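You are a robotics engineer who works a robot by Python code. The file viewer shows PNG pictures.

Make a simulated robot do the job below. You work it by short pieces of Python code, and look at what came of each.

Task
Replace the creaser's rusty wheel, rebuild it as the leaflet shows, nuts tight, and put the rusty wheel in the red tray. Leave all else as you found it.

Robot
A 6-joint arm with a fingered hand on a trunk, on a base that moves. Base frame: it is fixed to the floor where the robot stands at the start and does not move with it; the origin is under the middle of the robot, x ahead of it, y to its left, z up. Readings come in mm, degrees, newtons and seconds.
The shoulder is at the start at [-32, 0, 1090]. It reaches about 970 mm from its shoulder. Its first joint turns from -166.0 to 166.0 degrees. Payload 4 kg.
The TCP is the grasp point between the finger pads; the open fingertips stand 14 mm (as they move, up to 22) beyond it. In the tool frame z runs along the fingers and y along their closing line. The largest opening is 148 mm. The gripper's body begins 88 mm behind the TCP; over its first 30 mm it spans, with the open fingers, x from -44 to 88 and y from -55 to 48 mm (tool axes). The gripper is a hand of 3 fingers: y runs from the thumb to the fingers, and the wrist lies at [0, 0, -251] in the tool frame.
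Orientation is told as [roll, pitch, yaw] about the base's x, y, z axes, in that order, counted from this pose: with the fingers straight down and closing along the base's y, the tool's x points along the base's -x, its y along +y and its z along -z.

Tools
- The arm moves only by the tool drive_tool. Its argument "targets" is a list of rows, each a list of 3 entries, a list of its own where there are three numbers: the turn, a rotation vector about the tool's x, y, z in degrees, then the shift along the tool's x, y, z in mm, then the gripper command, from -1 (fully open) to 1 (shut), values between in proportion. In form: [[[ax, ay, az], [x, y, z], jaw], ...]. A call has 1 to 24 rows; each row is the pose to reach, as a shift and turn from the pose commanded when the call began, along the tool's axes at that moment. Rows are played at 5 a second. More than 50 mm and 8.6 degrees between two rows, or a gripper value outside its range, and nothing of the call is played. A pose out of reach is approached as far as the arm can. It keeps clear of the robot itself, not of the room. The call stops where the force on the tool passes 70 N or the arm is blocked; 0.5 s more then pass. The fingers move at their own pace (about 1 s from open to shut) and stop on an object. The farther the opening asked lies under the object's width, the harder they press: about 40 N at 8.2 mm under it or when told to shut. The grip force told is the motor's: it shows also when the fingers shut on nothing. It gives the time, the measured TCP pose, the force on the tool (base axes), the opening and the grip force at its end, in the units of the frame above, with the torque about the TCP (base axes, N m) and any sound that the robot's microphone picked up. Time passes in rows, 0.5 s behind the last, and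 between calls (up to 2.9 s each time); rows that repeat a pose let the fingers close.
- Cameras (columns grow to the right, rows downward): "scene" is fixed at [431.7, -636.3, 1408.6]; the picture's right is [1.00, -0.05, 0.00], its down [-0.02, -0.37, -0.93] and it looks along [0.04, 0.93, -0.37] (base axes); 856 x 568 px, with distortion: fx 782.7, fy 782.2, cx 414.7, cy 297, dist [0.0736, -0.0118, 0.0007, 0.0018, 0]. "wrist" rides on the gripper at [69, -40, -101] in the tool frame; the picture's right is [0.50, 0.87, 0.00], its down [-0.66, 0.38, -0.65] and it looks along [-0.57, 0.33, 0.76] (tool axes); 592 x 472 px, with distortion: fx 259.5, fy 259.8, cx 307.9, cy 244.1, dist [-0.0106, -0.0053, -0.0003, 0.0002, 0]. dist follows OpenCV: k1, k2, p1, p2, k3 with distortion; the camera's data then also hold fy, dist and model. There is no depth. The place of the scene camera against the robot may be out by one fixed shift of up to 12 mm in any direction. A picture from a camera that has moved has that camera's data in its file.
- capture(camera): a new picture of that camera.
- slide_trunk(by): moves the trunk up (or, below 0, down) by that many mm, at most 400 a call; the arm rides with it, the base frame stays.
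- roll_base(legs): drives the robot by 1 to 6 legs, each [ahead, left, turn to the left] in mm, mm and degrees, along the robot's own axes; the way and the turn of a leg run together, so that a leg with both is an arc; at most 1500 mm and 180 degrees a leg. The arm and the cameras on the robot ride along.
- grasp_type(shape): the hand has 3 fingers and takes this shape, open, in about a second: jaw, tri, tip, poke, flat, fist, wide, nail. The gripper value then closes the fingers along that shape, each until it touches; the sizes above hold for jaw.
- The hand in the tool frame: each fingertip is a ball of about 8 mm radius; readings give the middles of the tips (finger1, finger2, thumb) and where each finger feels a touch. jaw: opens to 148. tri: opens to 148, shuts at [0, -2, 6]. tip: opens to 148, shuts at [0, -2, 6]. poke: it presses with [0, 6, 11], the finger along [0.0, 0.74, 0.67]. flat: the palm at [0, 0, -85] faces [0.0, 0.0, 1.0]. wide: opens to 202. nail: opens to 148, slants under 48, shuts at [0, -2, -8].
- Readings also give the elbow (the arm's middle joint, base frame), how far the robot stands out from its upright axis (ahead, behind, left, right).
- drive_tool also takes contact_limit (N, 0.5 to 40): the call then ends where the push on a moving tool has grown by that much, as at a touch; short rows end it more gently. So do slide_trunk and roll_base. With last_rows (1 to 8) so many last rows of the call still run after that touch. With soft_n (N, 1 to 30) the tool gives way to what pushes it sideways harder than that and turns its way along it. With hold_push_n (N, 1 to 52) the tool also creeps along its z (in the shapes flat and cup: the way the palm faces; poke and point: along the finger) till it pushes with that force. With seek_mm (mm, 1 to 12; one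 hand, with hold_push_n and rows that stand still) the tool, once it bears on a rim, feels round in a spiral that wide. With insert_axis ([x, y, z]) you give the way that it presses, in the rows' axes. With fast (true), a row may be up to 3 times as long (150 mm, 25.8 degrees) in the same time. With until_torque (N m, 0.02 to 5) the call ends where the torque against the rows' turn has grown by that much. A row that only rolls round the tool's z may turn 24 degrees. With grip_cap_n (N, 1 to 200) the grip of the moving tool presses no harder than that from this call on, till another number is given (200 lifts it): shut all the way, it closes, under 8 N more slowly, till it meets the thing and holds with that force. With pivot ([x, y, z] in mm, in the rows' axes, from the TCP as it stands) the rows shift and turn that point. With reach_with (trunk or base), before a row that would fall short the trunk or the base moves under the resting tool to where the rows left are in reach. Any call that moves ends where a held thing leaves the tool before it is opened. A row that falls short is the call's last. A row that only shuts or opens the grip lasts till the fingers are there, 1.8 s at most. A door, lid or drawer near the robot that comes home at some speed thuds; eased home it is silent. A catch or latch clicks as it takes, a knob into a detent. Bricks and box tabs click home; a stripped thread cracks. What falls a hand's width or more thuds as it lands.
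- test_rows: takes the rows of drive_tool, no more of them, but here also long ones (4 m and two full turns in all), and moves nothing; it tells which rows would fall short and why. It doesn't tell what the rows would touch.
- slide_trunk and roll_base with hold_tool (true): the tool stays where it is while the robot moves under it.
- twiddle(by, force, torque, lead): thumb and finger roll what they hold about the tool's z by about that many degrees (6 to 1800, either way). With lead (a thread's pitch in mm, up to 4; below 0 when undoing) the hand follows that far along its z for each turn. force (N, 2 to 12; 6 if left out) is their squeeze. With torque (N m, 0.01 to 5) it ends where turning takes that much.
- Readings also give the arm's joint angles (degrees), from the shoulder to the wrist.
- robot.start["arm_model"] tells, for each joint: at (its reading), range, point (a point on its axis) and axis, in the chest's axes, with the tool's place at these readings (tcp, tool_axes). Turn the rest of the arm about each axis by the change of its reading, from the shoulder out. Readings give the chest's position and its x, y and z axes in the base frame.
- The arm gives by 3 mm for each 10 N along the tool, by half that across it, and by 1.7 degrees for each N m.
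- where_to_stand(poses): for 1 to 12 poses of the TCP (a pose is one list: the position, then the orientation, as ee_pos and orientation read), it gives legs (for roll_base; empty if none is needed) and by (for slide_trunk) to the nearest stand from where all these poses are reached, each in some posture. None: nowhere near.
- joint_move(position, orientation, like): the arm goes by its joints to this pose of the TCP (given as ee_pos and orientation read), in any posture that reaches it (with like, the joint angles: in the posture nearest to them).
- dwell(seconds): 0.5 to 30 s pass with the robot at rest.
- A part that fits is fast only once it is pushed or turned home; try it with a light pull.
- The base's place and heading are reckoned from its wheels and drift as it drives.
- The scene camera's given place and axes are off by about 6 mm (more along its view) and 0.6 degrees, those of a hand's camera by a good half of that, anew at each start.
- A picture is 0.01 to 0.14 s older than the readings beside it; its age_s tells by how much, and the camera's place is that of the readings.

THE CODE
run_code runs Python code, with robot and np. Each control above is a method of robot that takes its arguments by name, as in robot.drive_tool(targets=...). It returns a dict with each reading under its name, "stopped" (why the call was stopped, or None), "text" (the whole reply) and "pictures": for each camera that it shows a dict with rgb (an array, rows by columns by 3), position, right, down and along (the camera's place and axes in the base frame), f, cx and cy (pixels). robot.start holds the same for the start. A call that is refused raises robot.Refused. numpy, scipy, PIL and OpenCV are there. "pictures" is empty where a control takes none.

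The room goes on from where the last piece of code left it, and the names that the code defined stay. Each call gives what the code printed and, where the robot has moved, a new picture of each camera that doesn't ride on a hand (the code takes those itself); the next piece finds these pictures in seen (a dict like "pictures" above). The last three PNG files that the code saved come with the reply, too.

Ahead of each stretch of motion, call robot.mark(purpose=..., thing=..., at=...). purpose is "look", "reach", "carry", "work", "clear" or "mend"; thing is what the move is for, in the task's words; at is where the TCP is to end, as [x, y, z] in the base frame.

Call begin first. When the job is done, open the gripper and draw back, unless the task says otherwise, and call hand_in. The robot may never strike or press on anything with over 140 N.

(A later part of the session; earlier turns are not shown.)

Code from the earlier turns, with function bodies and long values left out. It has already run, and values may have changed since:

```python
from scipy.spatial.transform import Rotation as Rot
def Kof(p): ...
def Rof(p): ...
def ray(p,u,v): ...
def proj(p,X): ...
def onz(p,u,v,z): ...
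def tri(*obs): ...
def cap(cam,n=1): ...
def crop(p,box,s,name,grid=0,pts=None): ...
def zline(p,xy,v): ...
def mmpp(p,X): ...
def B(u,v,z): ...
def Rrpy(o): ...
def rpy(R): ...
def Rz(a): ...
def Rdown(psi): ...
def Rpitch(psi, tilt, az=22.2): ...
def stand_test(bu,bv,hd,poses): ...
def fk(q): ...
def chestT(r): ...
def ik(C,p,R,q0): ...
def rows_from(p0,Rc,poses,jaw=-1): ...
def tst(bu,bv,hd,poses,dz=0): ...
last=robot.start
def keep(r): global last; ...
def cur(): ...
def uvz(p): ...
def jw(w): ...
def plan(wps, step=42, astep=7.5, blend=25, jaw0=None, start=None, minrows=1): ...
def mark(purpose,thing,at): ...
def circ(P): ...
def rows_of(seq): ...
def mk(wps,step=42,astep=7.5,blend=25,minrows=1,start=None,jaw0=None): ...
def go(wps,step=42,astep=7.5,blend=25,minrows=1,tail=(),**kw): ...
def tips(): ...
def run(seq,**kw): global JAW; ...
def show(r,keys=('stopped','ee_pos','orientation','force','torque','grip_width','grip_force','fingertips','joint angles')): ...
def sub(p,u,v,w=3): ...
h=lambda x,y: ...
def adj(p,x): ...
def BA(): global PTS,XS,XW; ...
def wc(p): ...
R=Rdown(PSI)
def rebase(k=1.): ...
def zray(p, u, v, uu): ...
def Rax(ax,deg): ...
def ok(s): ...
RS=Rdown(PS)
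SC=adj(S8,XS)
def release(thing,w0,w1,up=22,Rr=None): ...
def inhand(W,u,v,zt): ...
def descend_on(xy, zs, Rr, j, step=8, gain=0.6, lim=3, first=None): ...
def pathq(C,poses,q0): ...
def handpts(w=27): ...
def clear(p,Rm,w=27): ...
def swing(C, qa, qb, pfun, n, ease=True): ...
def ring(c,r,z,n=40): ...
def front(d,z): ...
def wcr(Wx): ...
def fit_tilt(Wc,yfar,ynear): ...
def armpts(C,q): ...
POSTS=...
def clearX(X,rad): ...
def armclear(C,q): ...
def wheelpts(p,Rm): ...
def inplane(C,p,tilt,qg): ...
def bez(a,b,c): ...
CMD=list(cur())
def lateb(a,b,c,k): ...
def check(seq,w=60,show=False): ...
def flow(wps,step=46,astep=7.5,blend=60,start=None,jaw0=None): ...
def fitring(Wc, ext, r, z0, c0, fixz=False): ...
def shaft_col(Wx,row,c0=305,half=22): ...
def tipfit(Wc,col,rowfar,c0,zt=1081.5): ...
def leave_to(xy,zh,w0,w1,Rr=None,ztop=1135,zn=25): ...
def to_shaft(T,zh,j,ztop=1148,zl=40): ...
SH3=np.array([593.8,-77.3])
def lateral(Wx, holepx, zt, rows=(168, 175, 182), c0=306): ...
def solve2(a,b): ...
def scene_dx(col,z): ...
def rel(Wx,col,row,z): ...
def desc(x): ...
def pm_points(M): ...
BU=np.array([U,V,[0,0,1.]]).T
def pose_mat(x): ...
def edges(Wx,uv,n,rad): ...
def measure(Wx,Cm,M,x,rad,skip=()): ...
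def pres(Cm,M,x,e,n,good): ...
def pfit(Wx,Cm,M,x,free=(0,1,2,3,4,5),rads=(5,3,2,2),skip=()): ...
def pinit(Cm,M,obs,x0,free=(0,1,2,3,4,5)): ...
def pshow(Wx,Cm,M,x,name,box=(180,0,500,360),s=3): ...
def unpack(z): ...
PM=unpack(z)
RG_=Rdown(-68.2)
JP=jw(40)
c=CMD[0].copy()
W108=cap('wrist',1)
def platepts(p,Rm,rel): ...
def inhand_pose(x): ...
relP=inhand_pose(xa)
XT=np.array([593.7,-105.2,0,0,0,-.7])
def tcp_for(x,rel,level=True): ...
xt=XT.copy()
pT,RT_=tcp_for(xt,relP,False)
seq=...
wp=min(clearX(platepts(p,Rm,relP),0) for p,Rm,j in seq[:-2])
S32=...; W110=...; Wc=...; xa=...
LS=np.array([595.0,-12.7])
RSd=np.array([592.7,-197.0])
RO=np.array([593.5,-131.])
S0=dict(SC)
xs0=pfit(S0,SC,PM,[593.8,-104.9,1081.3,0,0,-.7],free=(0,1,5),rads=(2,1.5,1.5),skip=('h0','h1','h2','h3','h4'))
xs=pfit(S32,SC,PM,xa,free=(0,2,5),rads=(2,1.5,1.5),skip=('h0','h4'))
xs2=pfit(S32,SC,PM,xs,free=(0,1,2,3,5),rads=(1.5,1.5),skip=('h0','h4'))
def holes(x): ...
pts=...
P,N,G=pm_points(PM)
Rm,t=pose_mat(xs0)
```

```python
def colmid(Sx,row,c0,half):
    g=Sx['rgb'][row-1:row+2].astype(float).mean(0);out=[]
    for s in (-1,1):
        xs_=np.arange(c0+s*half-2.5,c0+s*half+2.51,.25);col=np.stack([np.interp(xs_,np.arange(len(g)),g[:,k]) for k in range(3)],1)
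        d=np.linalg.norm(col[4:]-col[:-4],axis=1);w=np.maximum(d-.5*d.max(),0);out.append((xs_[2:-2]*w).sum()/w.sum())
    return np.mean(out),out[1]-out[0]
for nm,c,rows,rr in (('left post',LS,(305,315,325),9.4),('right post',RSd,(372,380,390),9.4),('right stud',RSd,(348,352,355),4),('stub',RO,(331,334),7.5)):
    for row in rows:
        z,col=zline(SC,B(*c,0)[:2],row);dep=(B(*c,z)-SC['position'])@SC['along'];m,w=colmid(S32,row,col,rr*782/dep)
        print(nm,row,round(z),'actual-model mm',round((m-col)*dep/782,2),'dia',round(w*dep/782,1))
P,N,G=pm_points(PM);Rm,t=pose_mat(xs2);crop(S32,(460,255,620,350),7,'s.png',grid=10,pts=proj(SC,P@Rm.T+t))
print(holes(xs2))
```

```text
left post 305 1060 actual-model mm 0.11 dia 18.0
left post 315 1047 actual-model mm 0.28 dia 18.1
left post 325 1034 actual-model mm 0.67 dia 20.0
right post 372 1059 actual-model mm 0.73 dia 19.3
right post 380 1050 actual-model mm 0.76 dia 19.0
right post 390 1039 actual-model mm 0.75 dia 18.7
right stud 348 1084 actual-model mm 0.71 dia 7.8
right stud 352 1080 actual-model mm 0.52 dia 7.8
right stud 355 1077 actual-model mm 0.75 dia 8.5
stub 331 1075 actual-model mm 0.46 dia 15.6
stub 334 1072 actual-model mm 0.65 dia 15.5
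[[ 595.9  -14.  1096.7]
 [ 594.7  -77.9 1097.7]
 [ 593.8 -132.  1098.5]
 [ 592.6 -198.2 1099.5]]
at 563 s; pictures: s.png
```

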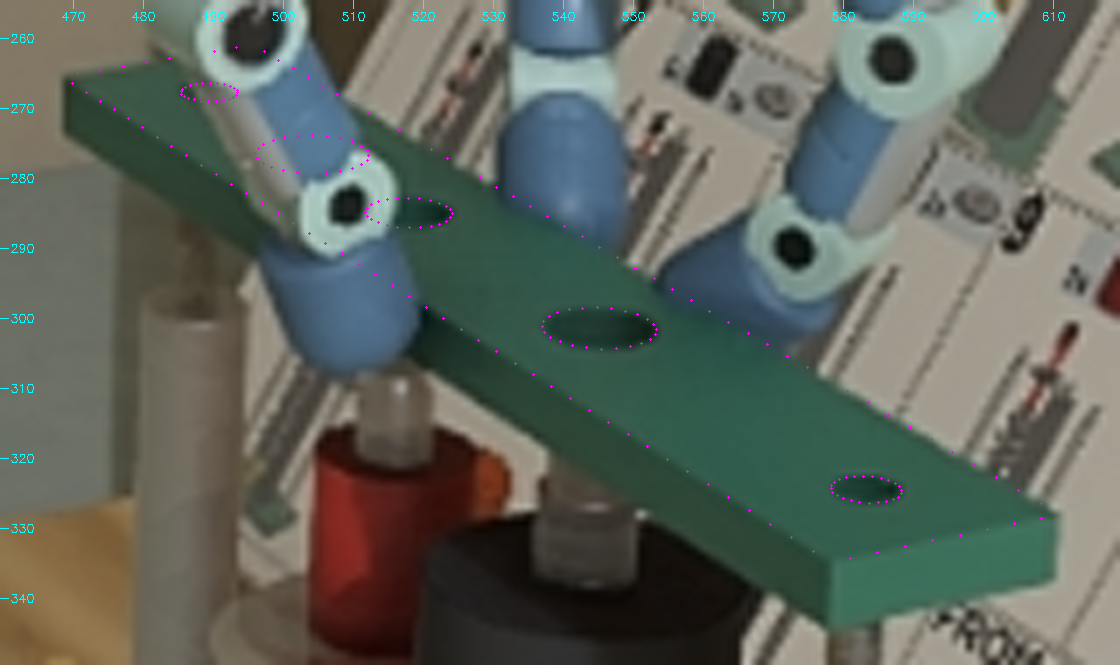

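```python
RT2=Rax([0,0,1],.5)@CMD[1]
c=uvz(CMD[0])[:2]+[-.1,.7]
seq=[(B(*c,z),RT2,JP) for z in (1112.5,1111,1109.7,1108.4,1107.1,1105.8,1104.5,1103,1101,1098)]
r=run(seq,contact_limit=2.5)
W111=cap('wrist',2);Wc=wcr(W111)
p,Rm=cur();t=p+Rm@relP[1];xa=np.r_[uvz(t),Rot.from_matrix(BU.T@Rm@relP[0]).as_euler('xyz',degrees=True)]
xa=pfit(W111,Wc,PM,xa,rads=(8,5,3,2,2),skip=('h0','h3'));pshow(W111,Wc,PM,xa,'w.png');print('TCP - plate',uvz(cur()[0])-xa[:3]);print(holes(xa))
S33=cap('scene',4);crop(S33,(440,240,630,390),6,'s.png',grid=10)
```

```text
ee_pos: [597.0, 131.4, 1097.3] | orientation: [0.1, 0.0, -68.5] | force: [-0.4, 0.1, -2.2] | torque: [0.01, -0.02, 0.01] | grip_width: 45.2 | grip_force: 11.8 | fingertips: [[20.8, 13.0, 3.5], [-20.1, 14.0, 4.1], [0.7, -33.5, 5.9]] | joint angles: [-17.5, 14.8, 0.0, 84.2, -2.9, 72.1, -3.2]
   > touch: [[21.6, 6.9, 3.4], [-20.8, 7.1, 4.2], [-0.3, -29.0, 5.8]]
   uvz [ 602.4 -103.9 1097.3] meas-cmd [-2.   0.4 -0.7] [ 0.  -0.1 -0.2] F uvz [-0.3  0.2 -2.2]
fit [591.52, -104.1, 1095.83, -0.46, -1.0, -0.59] n 144 median res 0.15
TCP - plate [10.9  0.2  1.5]
[[ 592.7  -12.  1085.1]
 [ 592.   -76.  1085.6]
 [ 591.4 -130.1 1086. ]
 [ 590.7 -196.3 1086.6]]
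at 565 s; pictures: scene, w.png, s.png
```

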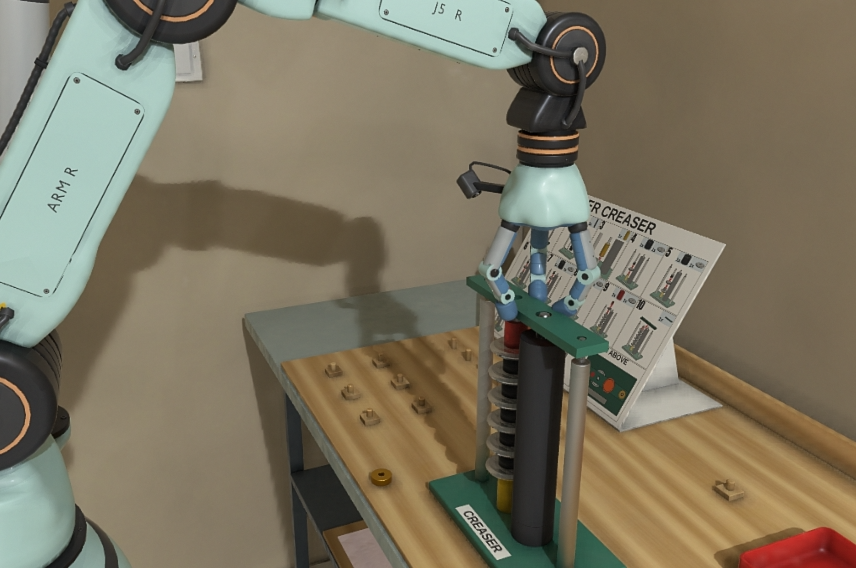

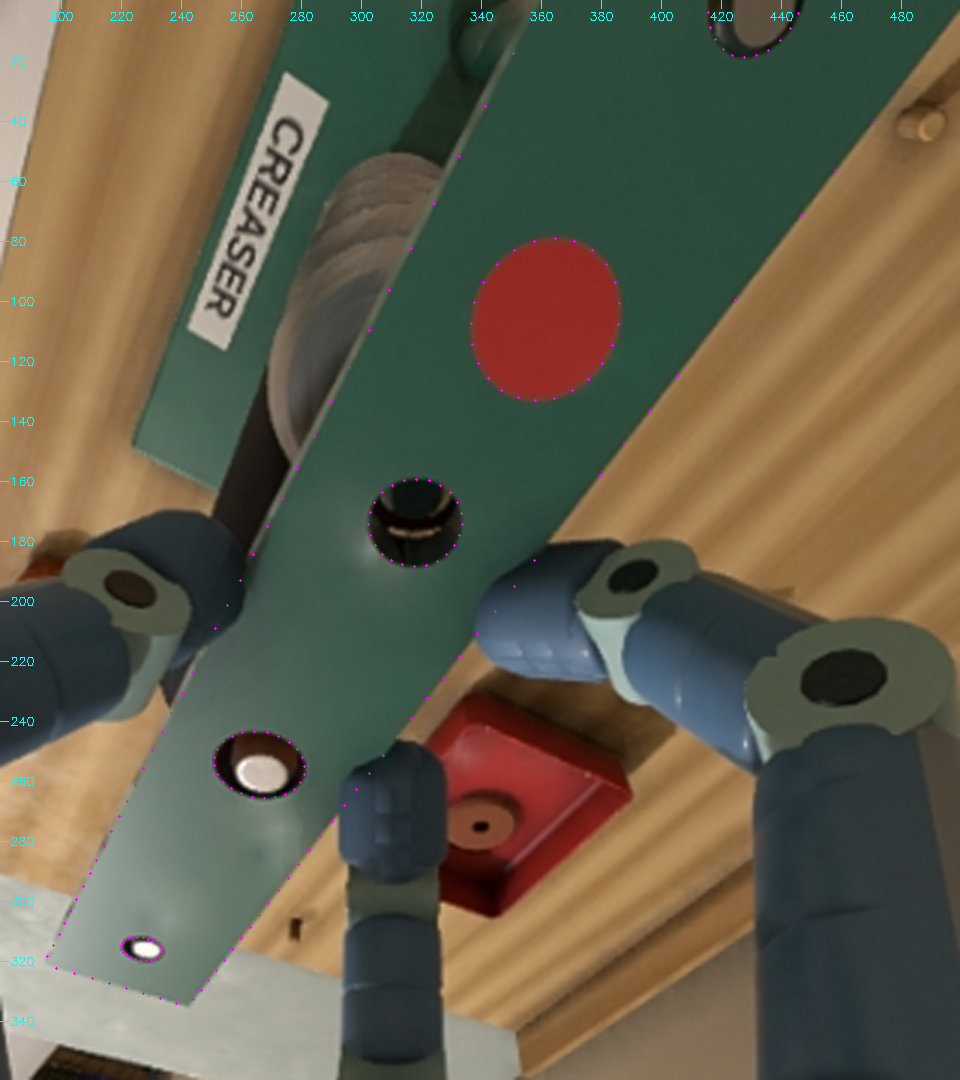

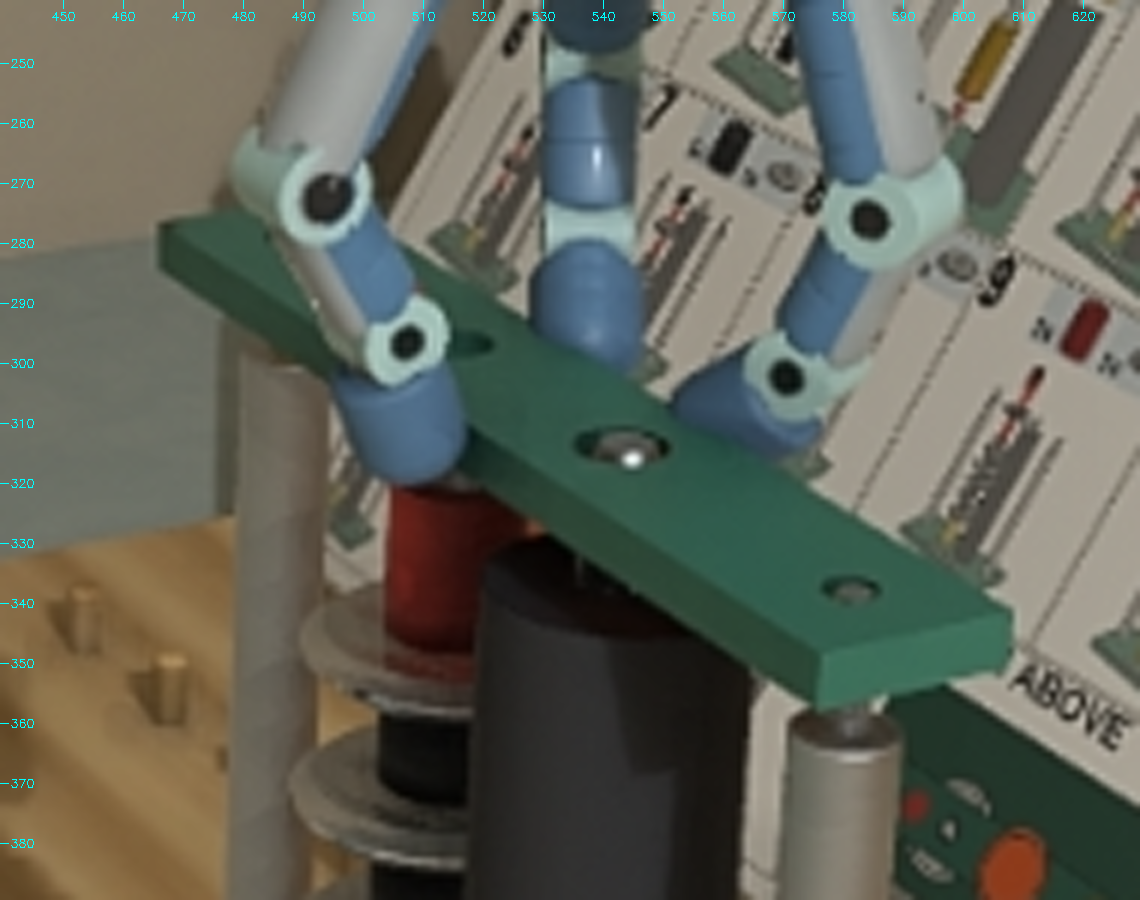

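```python
c=uvz(CMD[0])[:2]+[.5,-.3]
seq=[(B(*c,z),RT2,JP) for z in (1096.5,1095,1093.5,1092,1090.5,1088.5,1086.5,1085,1083.8)]
r=run(seq,contact_limit=3)
W112=cap('wrist',2);Wc=wcr(W112)
p,Rm=cur();t=p+Rm@relP[1];xa=np.r_[uvz(t),Rot.from_matrix(BU.T@Rm@relP[0]).as_euler('xyz',degrees=True)]
xa=pfit(W112,Wc,PM,xa,rads=(8,5,3,2,2),skip=('h0','h2','h3'));pshow(W112,Wc,PM,xa,'w.png');print('TCP - plate',uvz(cur()[0])-xa[:3]);print(holes(xa))
S34=cap('scene',4);crop(S34,(440,240,630,390),6,'s.png',grid=10)
```

```text
ee_pos: [597.7, 132.1, 1084.2] | orientation: [0.1, 0.0, -68.5] | force: [0.4, 0.6, -1.2] | torque: [0.03, 0.0, 0.02] | grip_width: 45.5 | grip_force: 11.8 | fingertips: [[20.8, 13.0, 3.5], [-20.1, 14.0, 4.1], [0.7, -33.5, 5.9]] | joint angles: [-17.4, 15.5, 0.0, 85.5, -2.9, 70.2, -3.2]
   > touch: [[20.7, 7.5, 3.9], [-19.2, 6.0, 4.2], [0.7, -28.4, 6.2]]
   > stopped in row 9: the force on the tool changed by as much as was asked; the commanded pose now lies on the row's line, as far along as the tool got
   uvz [ 603.3 -103.5 1084.2] meas-cmd [-1.6  1.1  0. ] [ 0.  -0.1 -0.2] F uvz [ 0.6  0.4 -1.2]
fit [592.25, -103.93, 1082.77, -0.35, -1.09, -0.71] n 117 median res 0.17
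TCP - plate [11.1  0.4  1.4]
[[ 593.6  -11.9 1072.2]
 [ 592.8  -75.8 1072.6]
 [ 592.1 -129.9 1072.9]
 [ 591.3 -196.1 1073.3]]
at 568 s; pictures: scene, w.png, s.png
```

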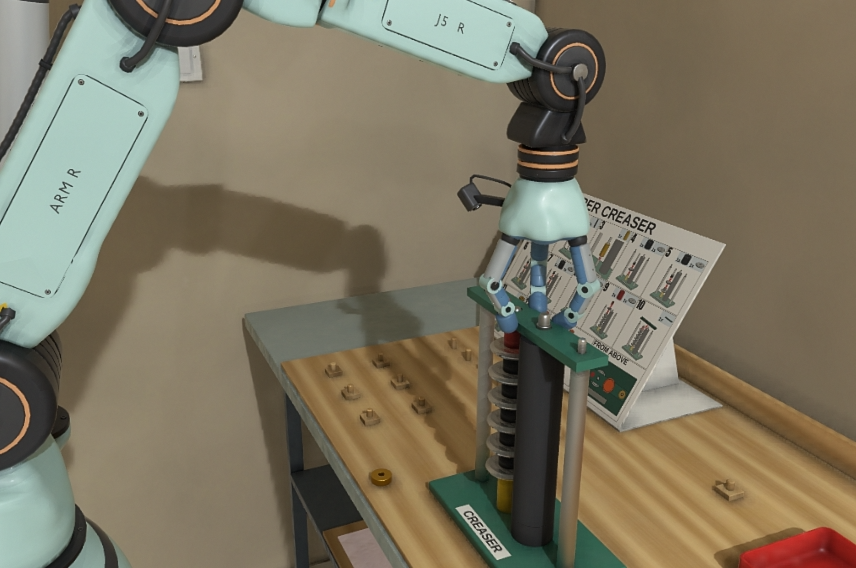

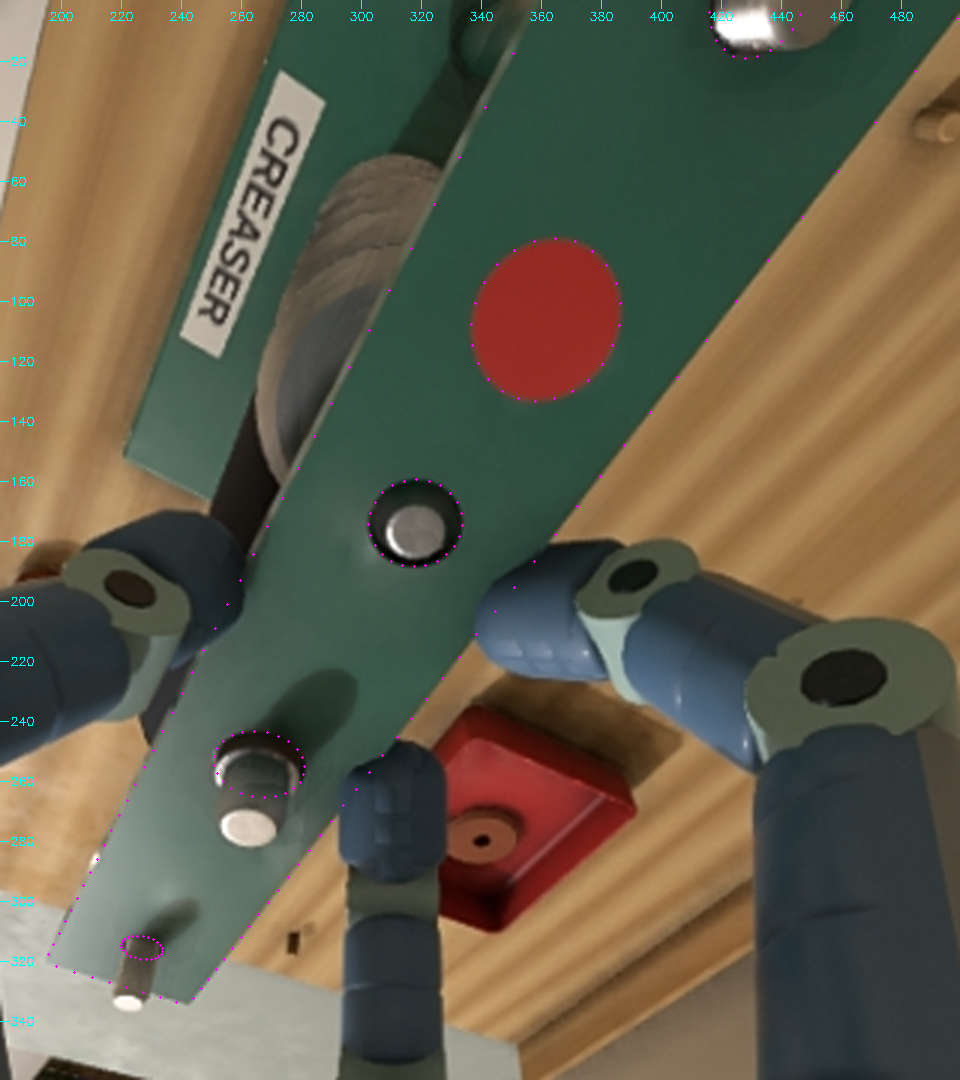

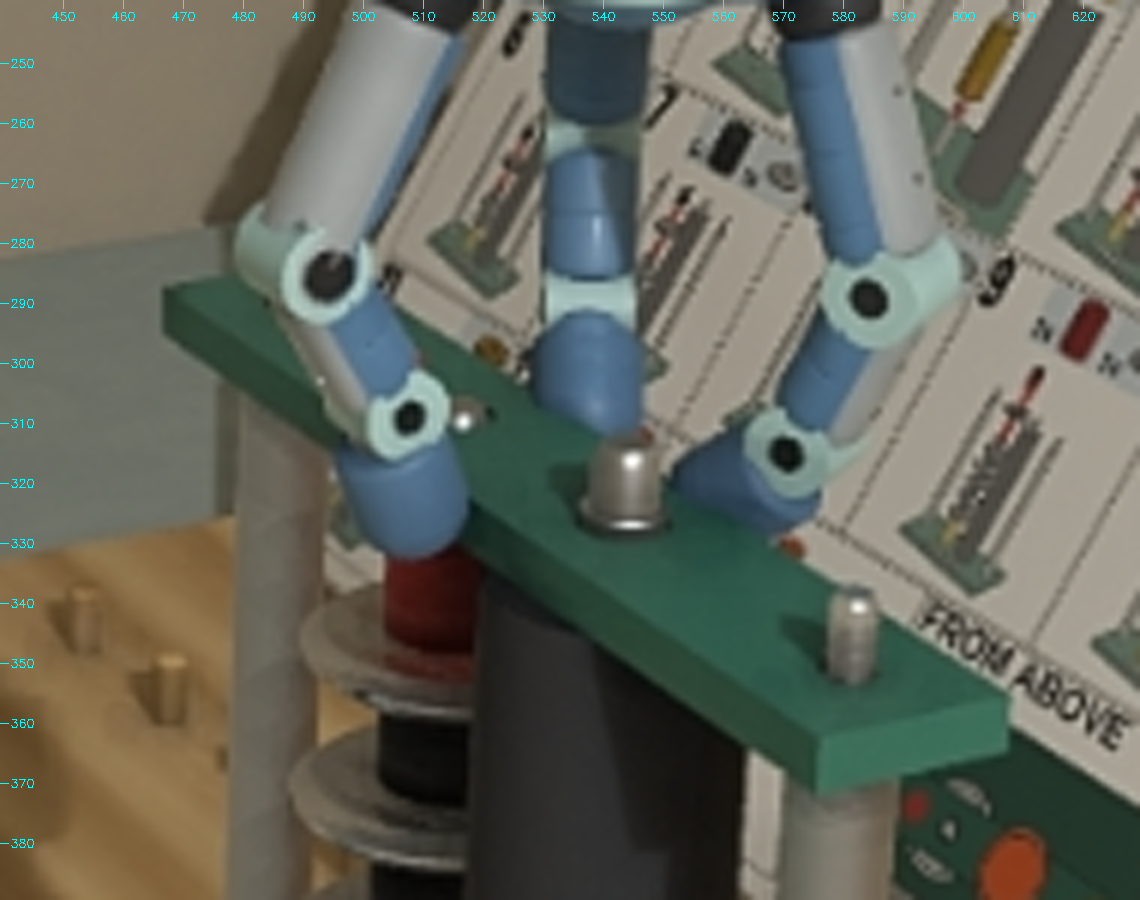

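```python
c=CMD[0].copy();Rr=CMD[1]
mark('clear','top plate',c+[0,0,50])
r=run([(c+[0,0,.5],Rr,jw(50)),(c+[0,0,1],Rr,jw(60)),(c+[0,0,8],Rr,jw(64)),(c+[0,0,30],Rr,jw(70)),(c+[0,0,52],Rr,jw(80))])
S35=cap('scene',4);crop(S35,(440,240,630,390),6,'s.png',grid=10)
NL=np.array([484.4,54.0])
mark('reach','left nut',B(*NL,823.5))
r=keep(robot.grasp_type(shape='tip'));JAW=-1.
CMD[0][2]=(CMD[0][2]+cur()[0][2])/2 if abs(CMD[0][2]-cur()[0][2])<2 else cur()[0][2]
seq=flow([(B(540,-30,1140),Rdown(-45),jw(80)),(B(*NL,1040),R,jw(46)),(B(*NL,858),R,jw(44))],step=44,blend=60)
print(check(seq,show=True))
```

```text
ee_pos: [596.9, 130.9, 1136.9] | orientation: [0.2, 0.0, -68.5] | force: [-0.5, 0.5, -0.4] | torque: [0.02, -0.01, -0.04] | grip_width: 79.2 | grip_force: 0.0 | fingertips: [[40.9, 24.0, 5.7], [-41.1, 23.8, 6.6], [0.3, -48.0, 6.8]] | joint angles: [-17.8, 13.9, 0.0, 79.2, -2.9, 78.1, -3.3]
   uvz [ 602.1 -104.3 1136.9] meas-cmd [-2.8  0.3  0.7] [ 0.1 -0.2 -0.2] F uvz [-0.3  0.7 -0.4]
ee_pos: [598.0, 131.4, 1136.7] | orientation: [0.1, -0.1, -68.5] | force: [0.4, 0.1, -0.5] | torque: [-0.03, -0.04, -0.02] | grip_width: 141.7 | grip_force: 0.0 | fingertips: [[69.4, 40.3, 6.0], [-70.7, 39.8, 6.5], [0.6, -80.9, 6.3]] | joint angles: [-17.8, 14.0, 0.0, 79.2, -2.9, 78.1, -3.3]
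[ 594.  -92. 1137.] [-19.  12.   0.  82.  -3.  77.  -6.] 0.0 (np.float64(36.0), 245)
[ 574.  -69. 1138.] [-22.   9.   0.  87.  -4.  76. -10.] 0.0 (np.float64(29.0), 249)
[ 556.  -48. 1137.] [-25.   6.   0.  91.  -4.  74. -14.] 0.0 (np.float64(35.0), 247)
[ 539.  -26. 1127.] [-28.   4.   0.  96.  -4.  72. -18.] 0.0 (np.float64(35.0), 238)
[ 523.   -5. 1109.] [-31.   3.   0. 101.  -5.  69. -22.] 0.0 (np.float64(19.0), 223)
[ 509.   17. 1085.] [-34.   3.   0. 105.  -6.  64. -25.] 0.0 (np.float64(15.0), 205)
[ 496.   36. 1057.] [-37.   3.   0. 110.  -6.  59. -29.] 0.0 (np.float64(29.0), 186)
[ 488.   49. 1024.] [-38.   5.   0. 114.  -7.  54. -32.] 0.0 (np.float64(51.0), 164)
[484.  54. 983.] [-39.   8.   0. 117.  -8.  47. -31.] 0.0 (np.float64(57.0), 134)
[484.  54. 941.] [-38.  13.   0. 120.  -9.  41. -30.] 0.0 (np.float64(57.0), 105)
[484.  54. 900.] [-37.  17.   0. 121. -10.  34. -29.] 0.0 (np.float64(58.0), 82)
[484.  54. 871.] [-37.  21.   0. 122. -11.  30. -28.] 0.0 (np.float64(58.0), 73)
[484.  54. 858.] [-37.  23.   0. 122. -12.  28. -27.] 0.0 (np.float64(58.0), 71)
rows 13 least clearance 15.0 ik err 0.0 end q [-37.  23.   0. 122. -12.  28. -27.]
15.0
at 571 s; pictures: scene, s.png
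```

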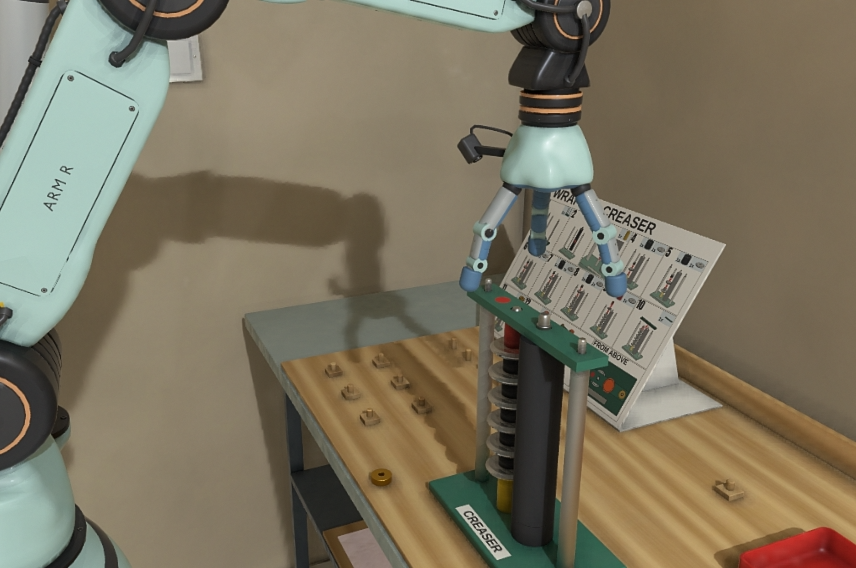

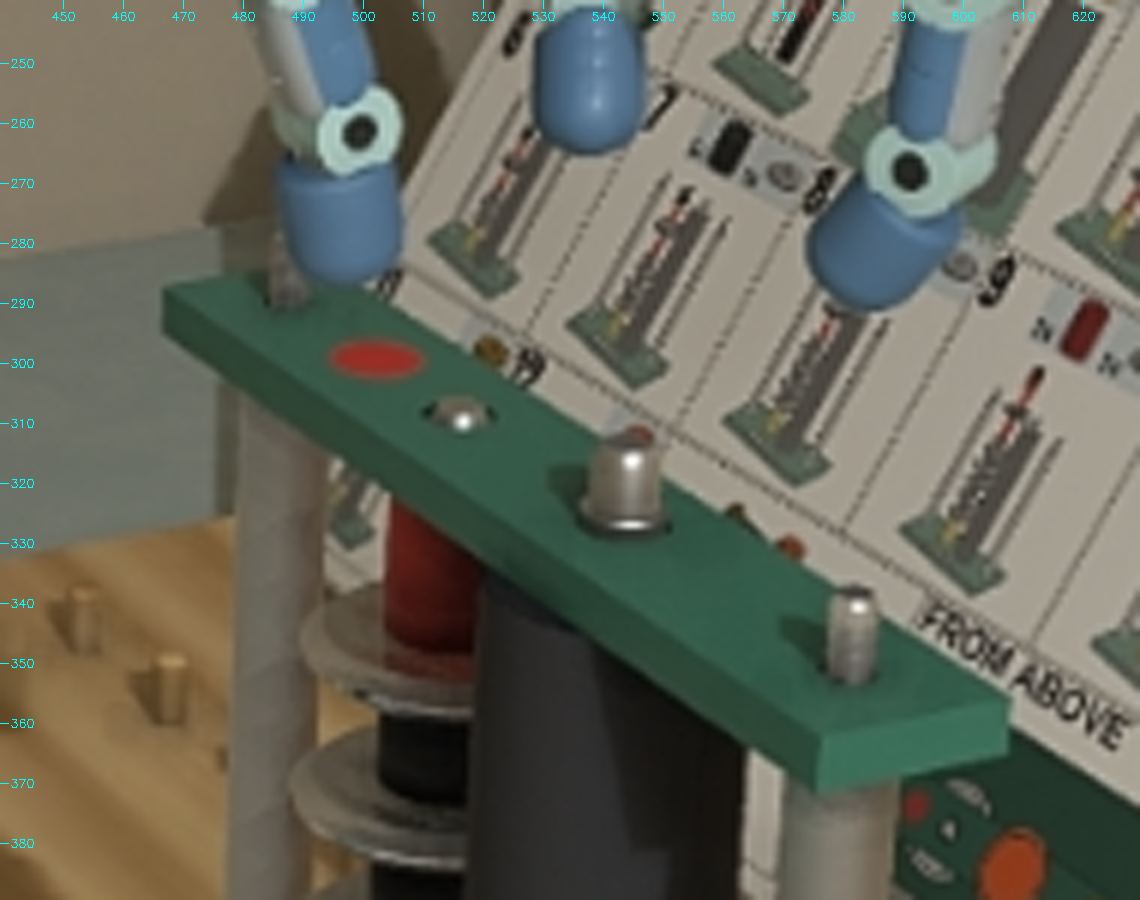

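```python
POSTS+=[((595+(v+12.7)*.0125,v),20,1082) for v in np.linspace(-10,-200,11)]
seq=flow([(B(515,-10,1140),Rdown(-40),jw(70)),(B(*NL,1040),RS,jw(46)),(B(*NL,858),RS,jw(44))],step=44,blend=50)
if check(seq)>15 and ok(seq):
    r=run(seq)
    W113=cap('wrist',2);Wc=wcr(W113);crop(W113,(250,130,370,240),8,'w.png',grid=10,pts=proj(Wc,np.vstack([ring(NL,14,817.4,24),ring(NL,4.3,817.4,12)])))
```

```text
rows 13 least clearance 23.0 ik err 0.0 end q [-37.  23.   0. 122. -12.  28. -24.]
ee_pos: [426.6, 232.5, 857.1] | orientation: [0.1, -0.2, -19.2] | force: [0.0, -0.8, -0.1] | torque: [0.01, -0.01, -0.02] | grip_width: 43.8 | grip_force: 0.0 | fingertips: [[26.4, 14.7, 6.5], [-24.7, 14.5, 5.7], [0.4, -30.1, 6.2]] | joint angles: [-37.0, 22.7, 0.0, 122.1, -11.7, 28.2, -23.7]
   uvz [482.8  54.1 857.1] meas-cmd [-1.6  0.1 -0.9] [ 0.  -0.2  0.1] F uvz [-0.3 -0.7 -0.1]
at 574 s; pictures: scene, w.png
```

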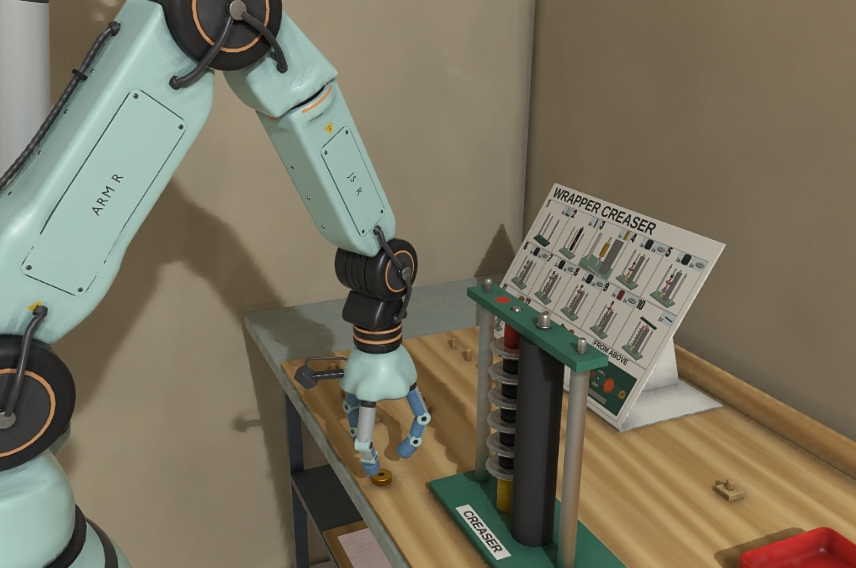

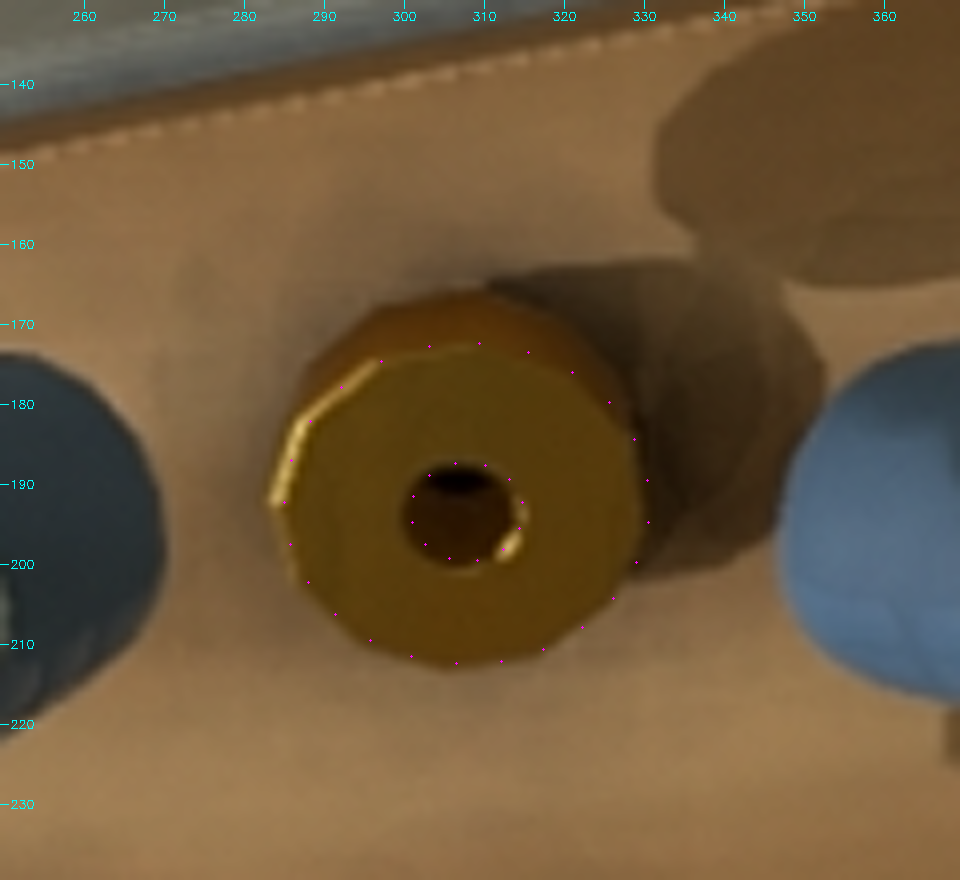

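```python
d=rel(W113,306.8,193.9,817.4);xy=uvz(cur()[0])[:2]+d;print(d,xy)
c=xy+[.8,0]
seq=[(B(*c,z),RS,jw(42)) for z in (852,842,833,828,826,824.7,823.5,822.4)]
r=run(seq,contact_limit=2.5)
W114=cap('wrist',1);crop(W114,(240,170,380,290),6,'w0.png',grid=10)
```

```text
[ 1.7 -0.8] [484.5  53.3]
ee_pos: [428.5, 232.1, 823.2] | orientation: [0.1, -0.2, -19.1] | force: [0.8, -0.8, -0.4] | torque: [-0.02, 0.03, -0.02] | grip_width: 42.1 | grip_force: 0.0 | fingertips: [[25.3, 15.4, 5.9], [-24.7, 14.5, 5.7], [0.4, -29.4, 6.3]] | joint angles: [-36.4, 27.2, 0.0, 122.0, -13.6, 23.8, -22.3]
   > touch: [-, -, [0.4, -30.7, 15.4]]
   > stopped in row 8: the force on the tool changed by as much as was asked; the commanded pose now lies on the row's line, as far along as the tool got
   uvz [484.4  53.  823.2] meas-cmd [-0.9 -0.3  0. ] [ 0.  -0.2  0.2] F uvz [ 0.4 -1.  -0.4]
at 576 s; pictures: scene, w0.png
```

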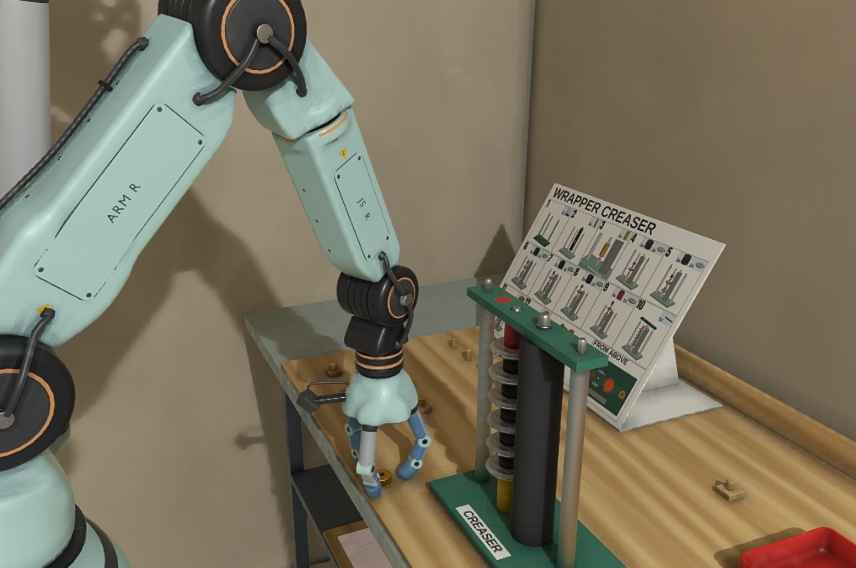

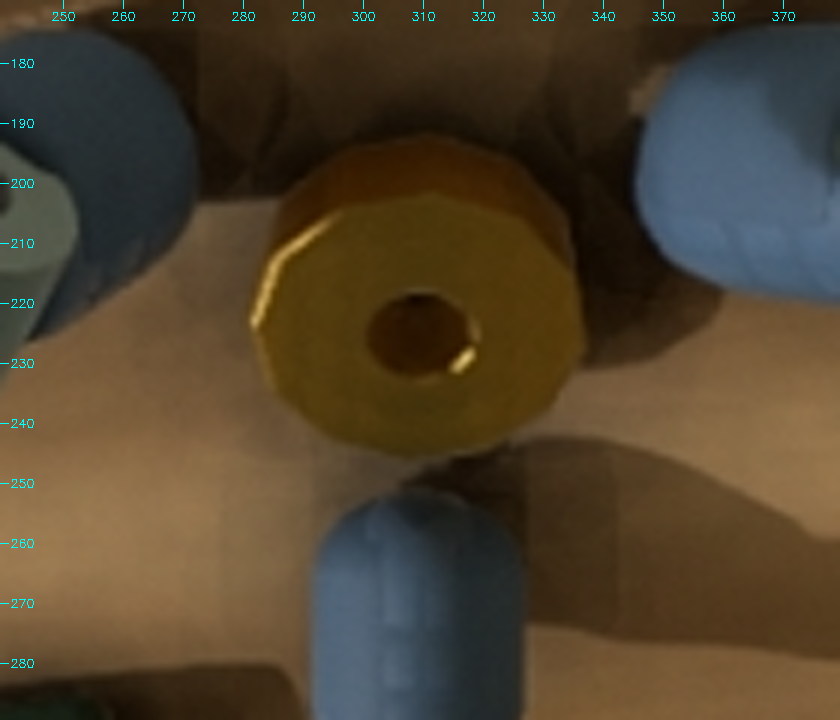

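```python
c=CMD[0].copy()-np.array([0,0,.5])
r=run([(c,RS,jw(32)),(c,RS,1.),(c,RS,1.),(c,RS,1.)],grip_cap_n=10)
W115=cap('wrist',1);crop(W115,(240,170,380,290),5,'w0.png',grid=10)
LSC=np.array([594.6,-13.4])
if last['grip_force']>7 and last['grip_width']>20:
    mark('carry','left nut',B(*LSC,1102))
    r=run([(c+[0,0,z],RS,1.) for z in (5,14,30)])
    W116=cap('wrist',2);crop(W116,(240,170,380,290),6,'w.png',grid=10)
```

```text
ee_pos: [428.3, 231.6, 823.2] | orientation: [0.0, -0.2, -19.1] | force: [-0.8, -1.5, 2.5] | torque: [-0.08, 0.02, -0.01] | grip_width: 23.5 | grip_force: 9.8 | fingertips: [[17.2, 10.3, 5.0], [-16.1, 10.1, 4.9], [0.6, -19.2, 5.9]] | joint angles: [-36.4, 27.2, 0.0, 122.0, -13.7, 23.9, -22.1]
   > mean force: [-0.36, -1.94, 4.19]
   > touch: [[12.2, 6.4, 4.6], [-12.0, 6.0, 4.7], [0.0, -15.5, 9.8]]
   uvz [484.1  52.6 823.2] meas-cmd [-1.2 -0.7  0.5] [-0.1 -0.2  0.2] F uvz [-1.3 -1.1  2.5]
ee_pos: [427.7, 231.6, 854.6] | orientation: [0.2, -0.2, -19.1] | force: [-1.1, 0.4, 0.2] | torque: [-0.01, 0.01, 0.04] | grip_width: 24.2 | grip_force: 10.0 | fingertips: [[17.2, 10.3, 5.0], [-15.9, 9.1, 4.8], [-0.5, -17.9, 5.1]] | joint angles: [-36.7, 22.9, 0.0, 122.2, -11.8, 27.8, -24.0]
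   > touch: [[13.3, 5.8, 4.7], [-12.2, 6.1, 4.6], [-0.8, -13.2, 4.7]]
   uvz [483.5  52.8 854.6] meas-cmd [-1.8 -0.5  1.9] [ 0.1 -0.3  0.2] F uvz [-0.9  0.8  0.2]
at 579 s; pictures: scene, w0.png, w.png
```

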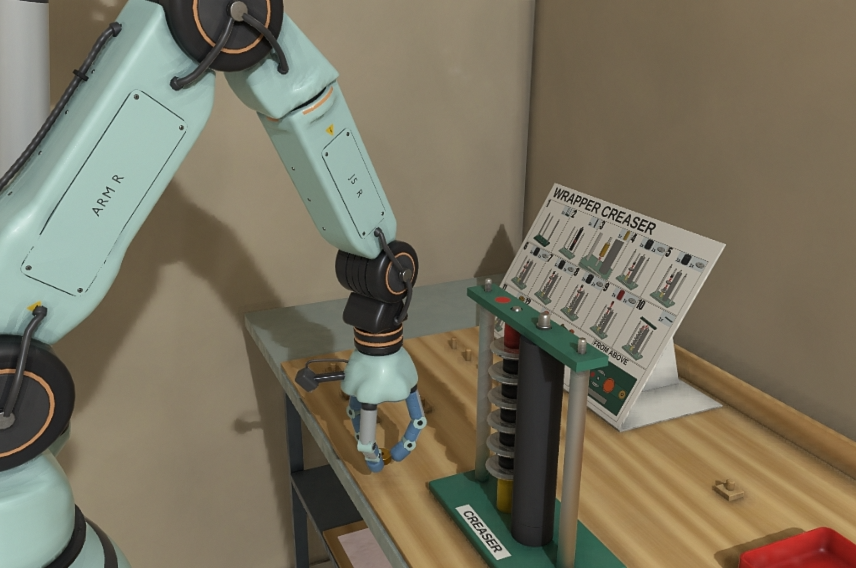

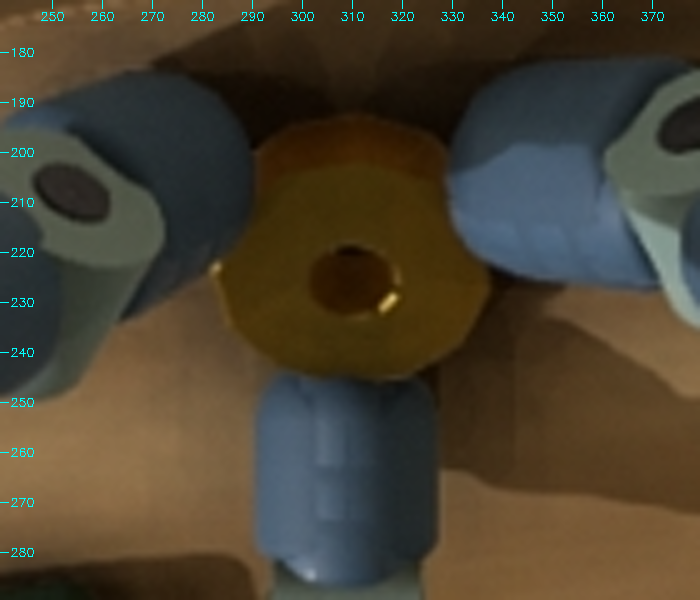

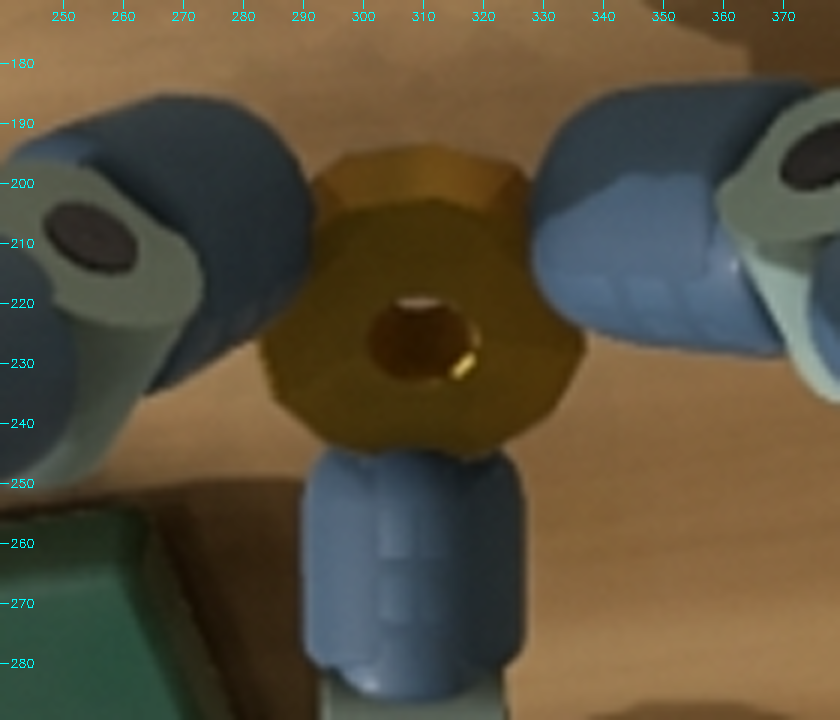

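```python
hn=inhand(W116,309.6,226,5.3);offn=uvz(RS@np.array([hn[0],hn[1],0]))[:2];print(hn,offn)
T=LSC-offn+[.5,0]
seq=flow([(B(492,48,1000),RS,1.),(B(520,30,1135),RS,1.),(B(*T,1140),RS,1.),(B(*T,1114.5),RS,1.)],step=38,blend=45)
if check(seq)>2 and ok(seq):
    r=run(seq)
    W117=cap('wrist',2);Wc=wcr(W117);crop(W117,(250,120,370,260),7,'w.png',grid=10,pts=proj(Wc,np.vstack([ring(LSC,4.6,1081.3,16),ring(LSC,4,1093,16)])))
    S36=cap('scene',4);crop(S36,(455,240,525,305),14,'s.png',grid=5)
```

```text
[0.6 1.2 5.3] [0.4 1.3]
rows 12 least clearance 6.0 ik err 0.0 end q [-28.  13.   0.  85.  -5.  74. -41.]
ee_pos: [555.6, 209.9, 1114.7] | orientation: [0.1, -0.2, -19.1] | force: [0.0, 0.6, -1.6] | torque: [-0.02, 0.01, -0.01] | grip_width: 24.2 | grip_force: 10.3 | fingertips: [[17.0, 8.9, 5.1], [-15.9, 9.1, 4.8], [-0.5, -17.9, 5.1]] | joint angles: [-28.4, 13.2, 0.0, 84.7, -4.5, 73.9, -41.4]
   > touch: [[12.6, 6.0, 5.5], [-11.3, 6.2, 4.7], [0.0, -12.6, 4.7]]
   uvz [ 593.7  -15.6 1114.7] meas-cmd [-1.  -0.9  0.2] [ 0.  -0.2  0.2] F uvz [ 0.2  0.6 -1.6]
at 582 s; pictures: scene, w.png, s.png
```

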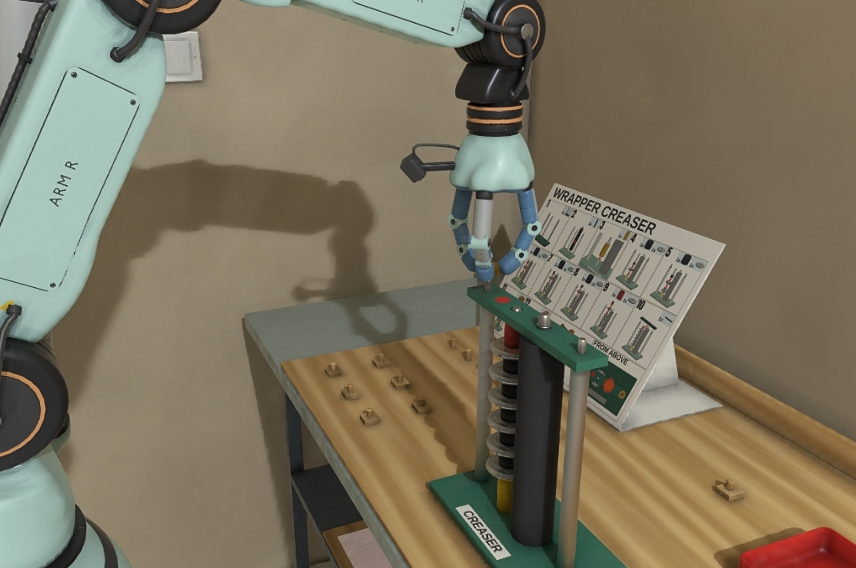

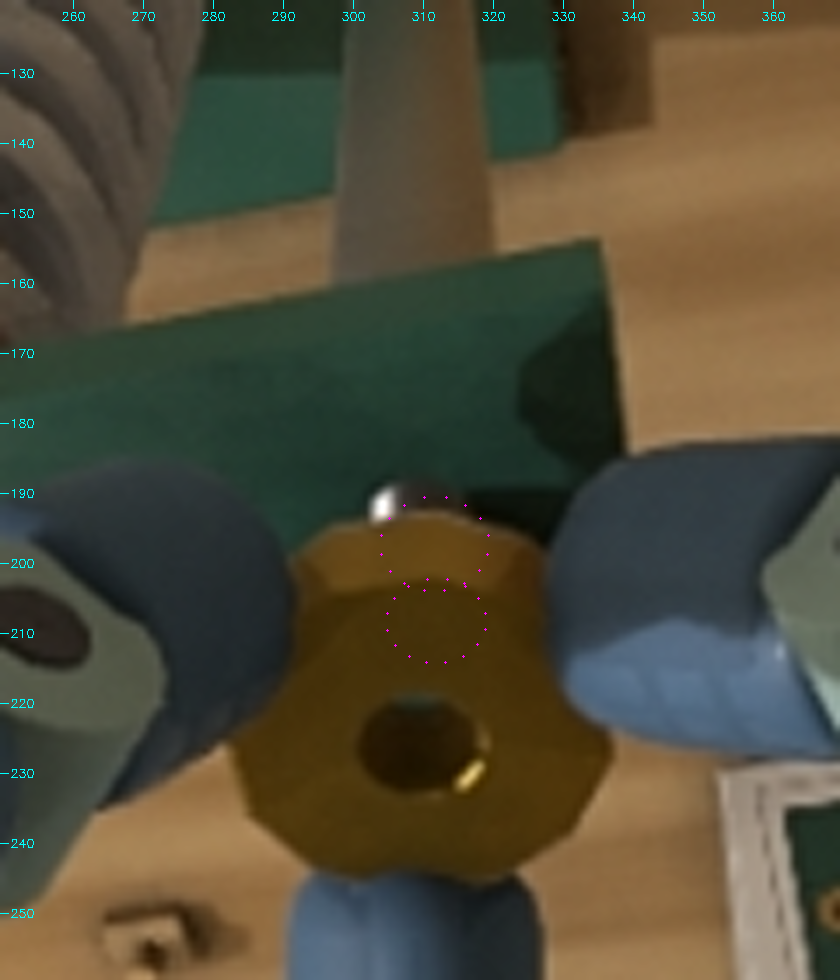

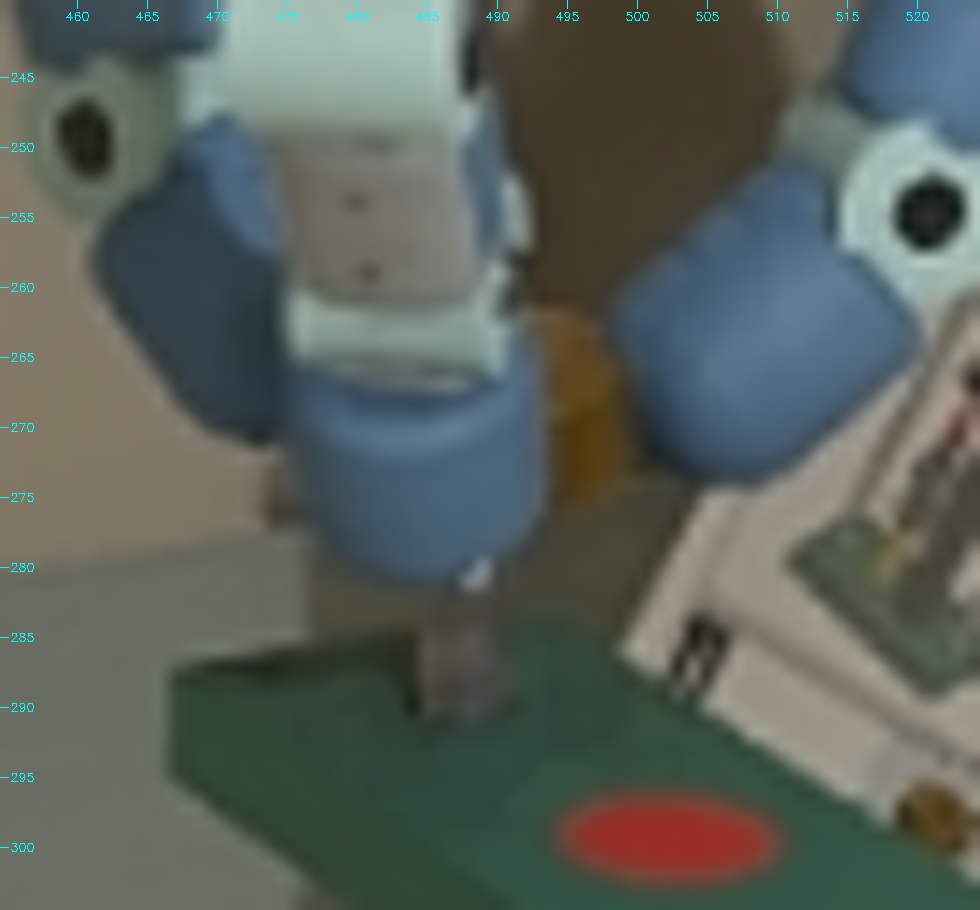

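```python
xm=pfit(W117,Wc,PM,[593,-106,1081.3,0,0,-.7],free=(0,1,2,5),rads=(5,3,2,2),skip=('h0','h2','h3'))
pshow(W117,Wc,PM,xm,'w.png',box=(0,100,400,330),s=3)
hl=holes(xm)[0];hn=inhand(W117,309.4,225.9,5.3);p,Rm=cur();print('hole in plate',hl,'nut',uvz(p+Rm@hn),'need',hl[:2]-uvz(p+Rm@hn)[:2])
for row in (135,145,152):
    l,r_,m=shaft_col(W117,row,308,18);z,col=zline(Wc,(p+Rm@hn)[:2],row);dep=(np.r_[(p+Rm@hn)[:2],z]-Wc['position'])@Wc['along'];print(row,round(z),round(m,1),'post right of nut by',round((m-col)*dep/259.5,2))
```

```text
fit [591.6, -106.47, 1082.46, 0.0, 0.0, -0.4] n 85 median res 0.13
hole in plate [ 592.2  -14.3 1072.5] nut [ 593.8  -14.4 1109.4] need [-1.5  0.1]
135 975 308.5 post right of nut by -0.31
145 1000 308.5 post right of nut by -0.44
152 1014 308.7 post right of nut by -0.3
at 582 s; pictures: w.png
```

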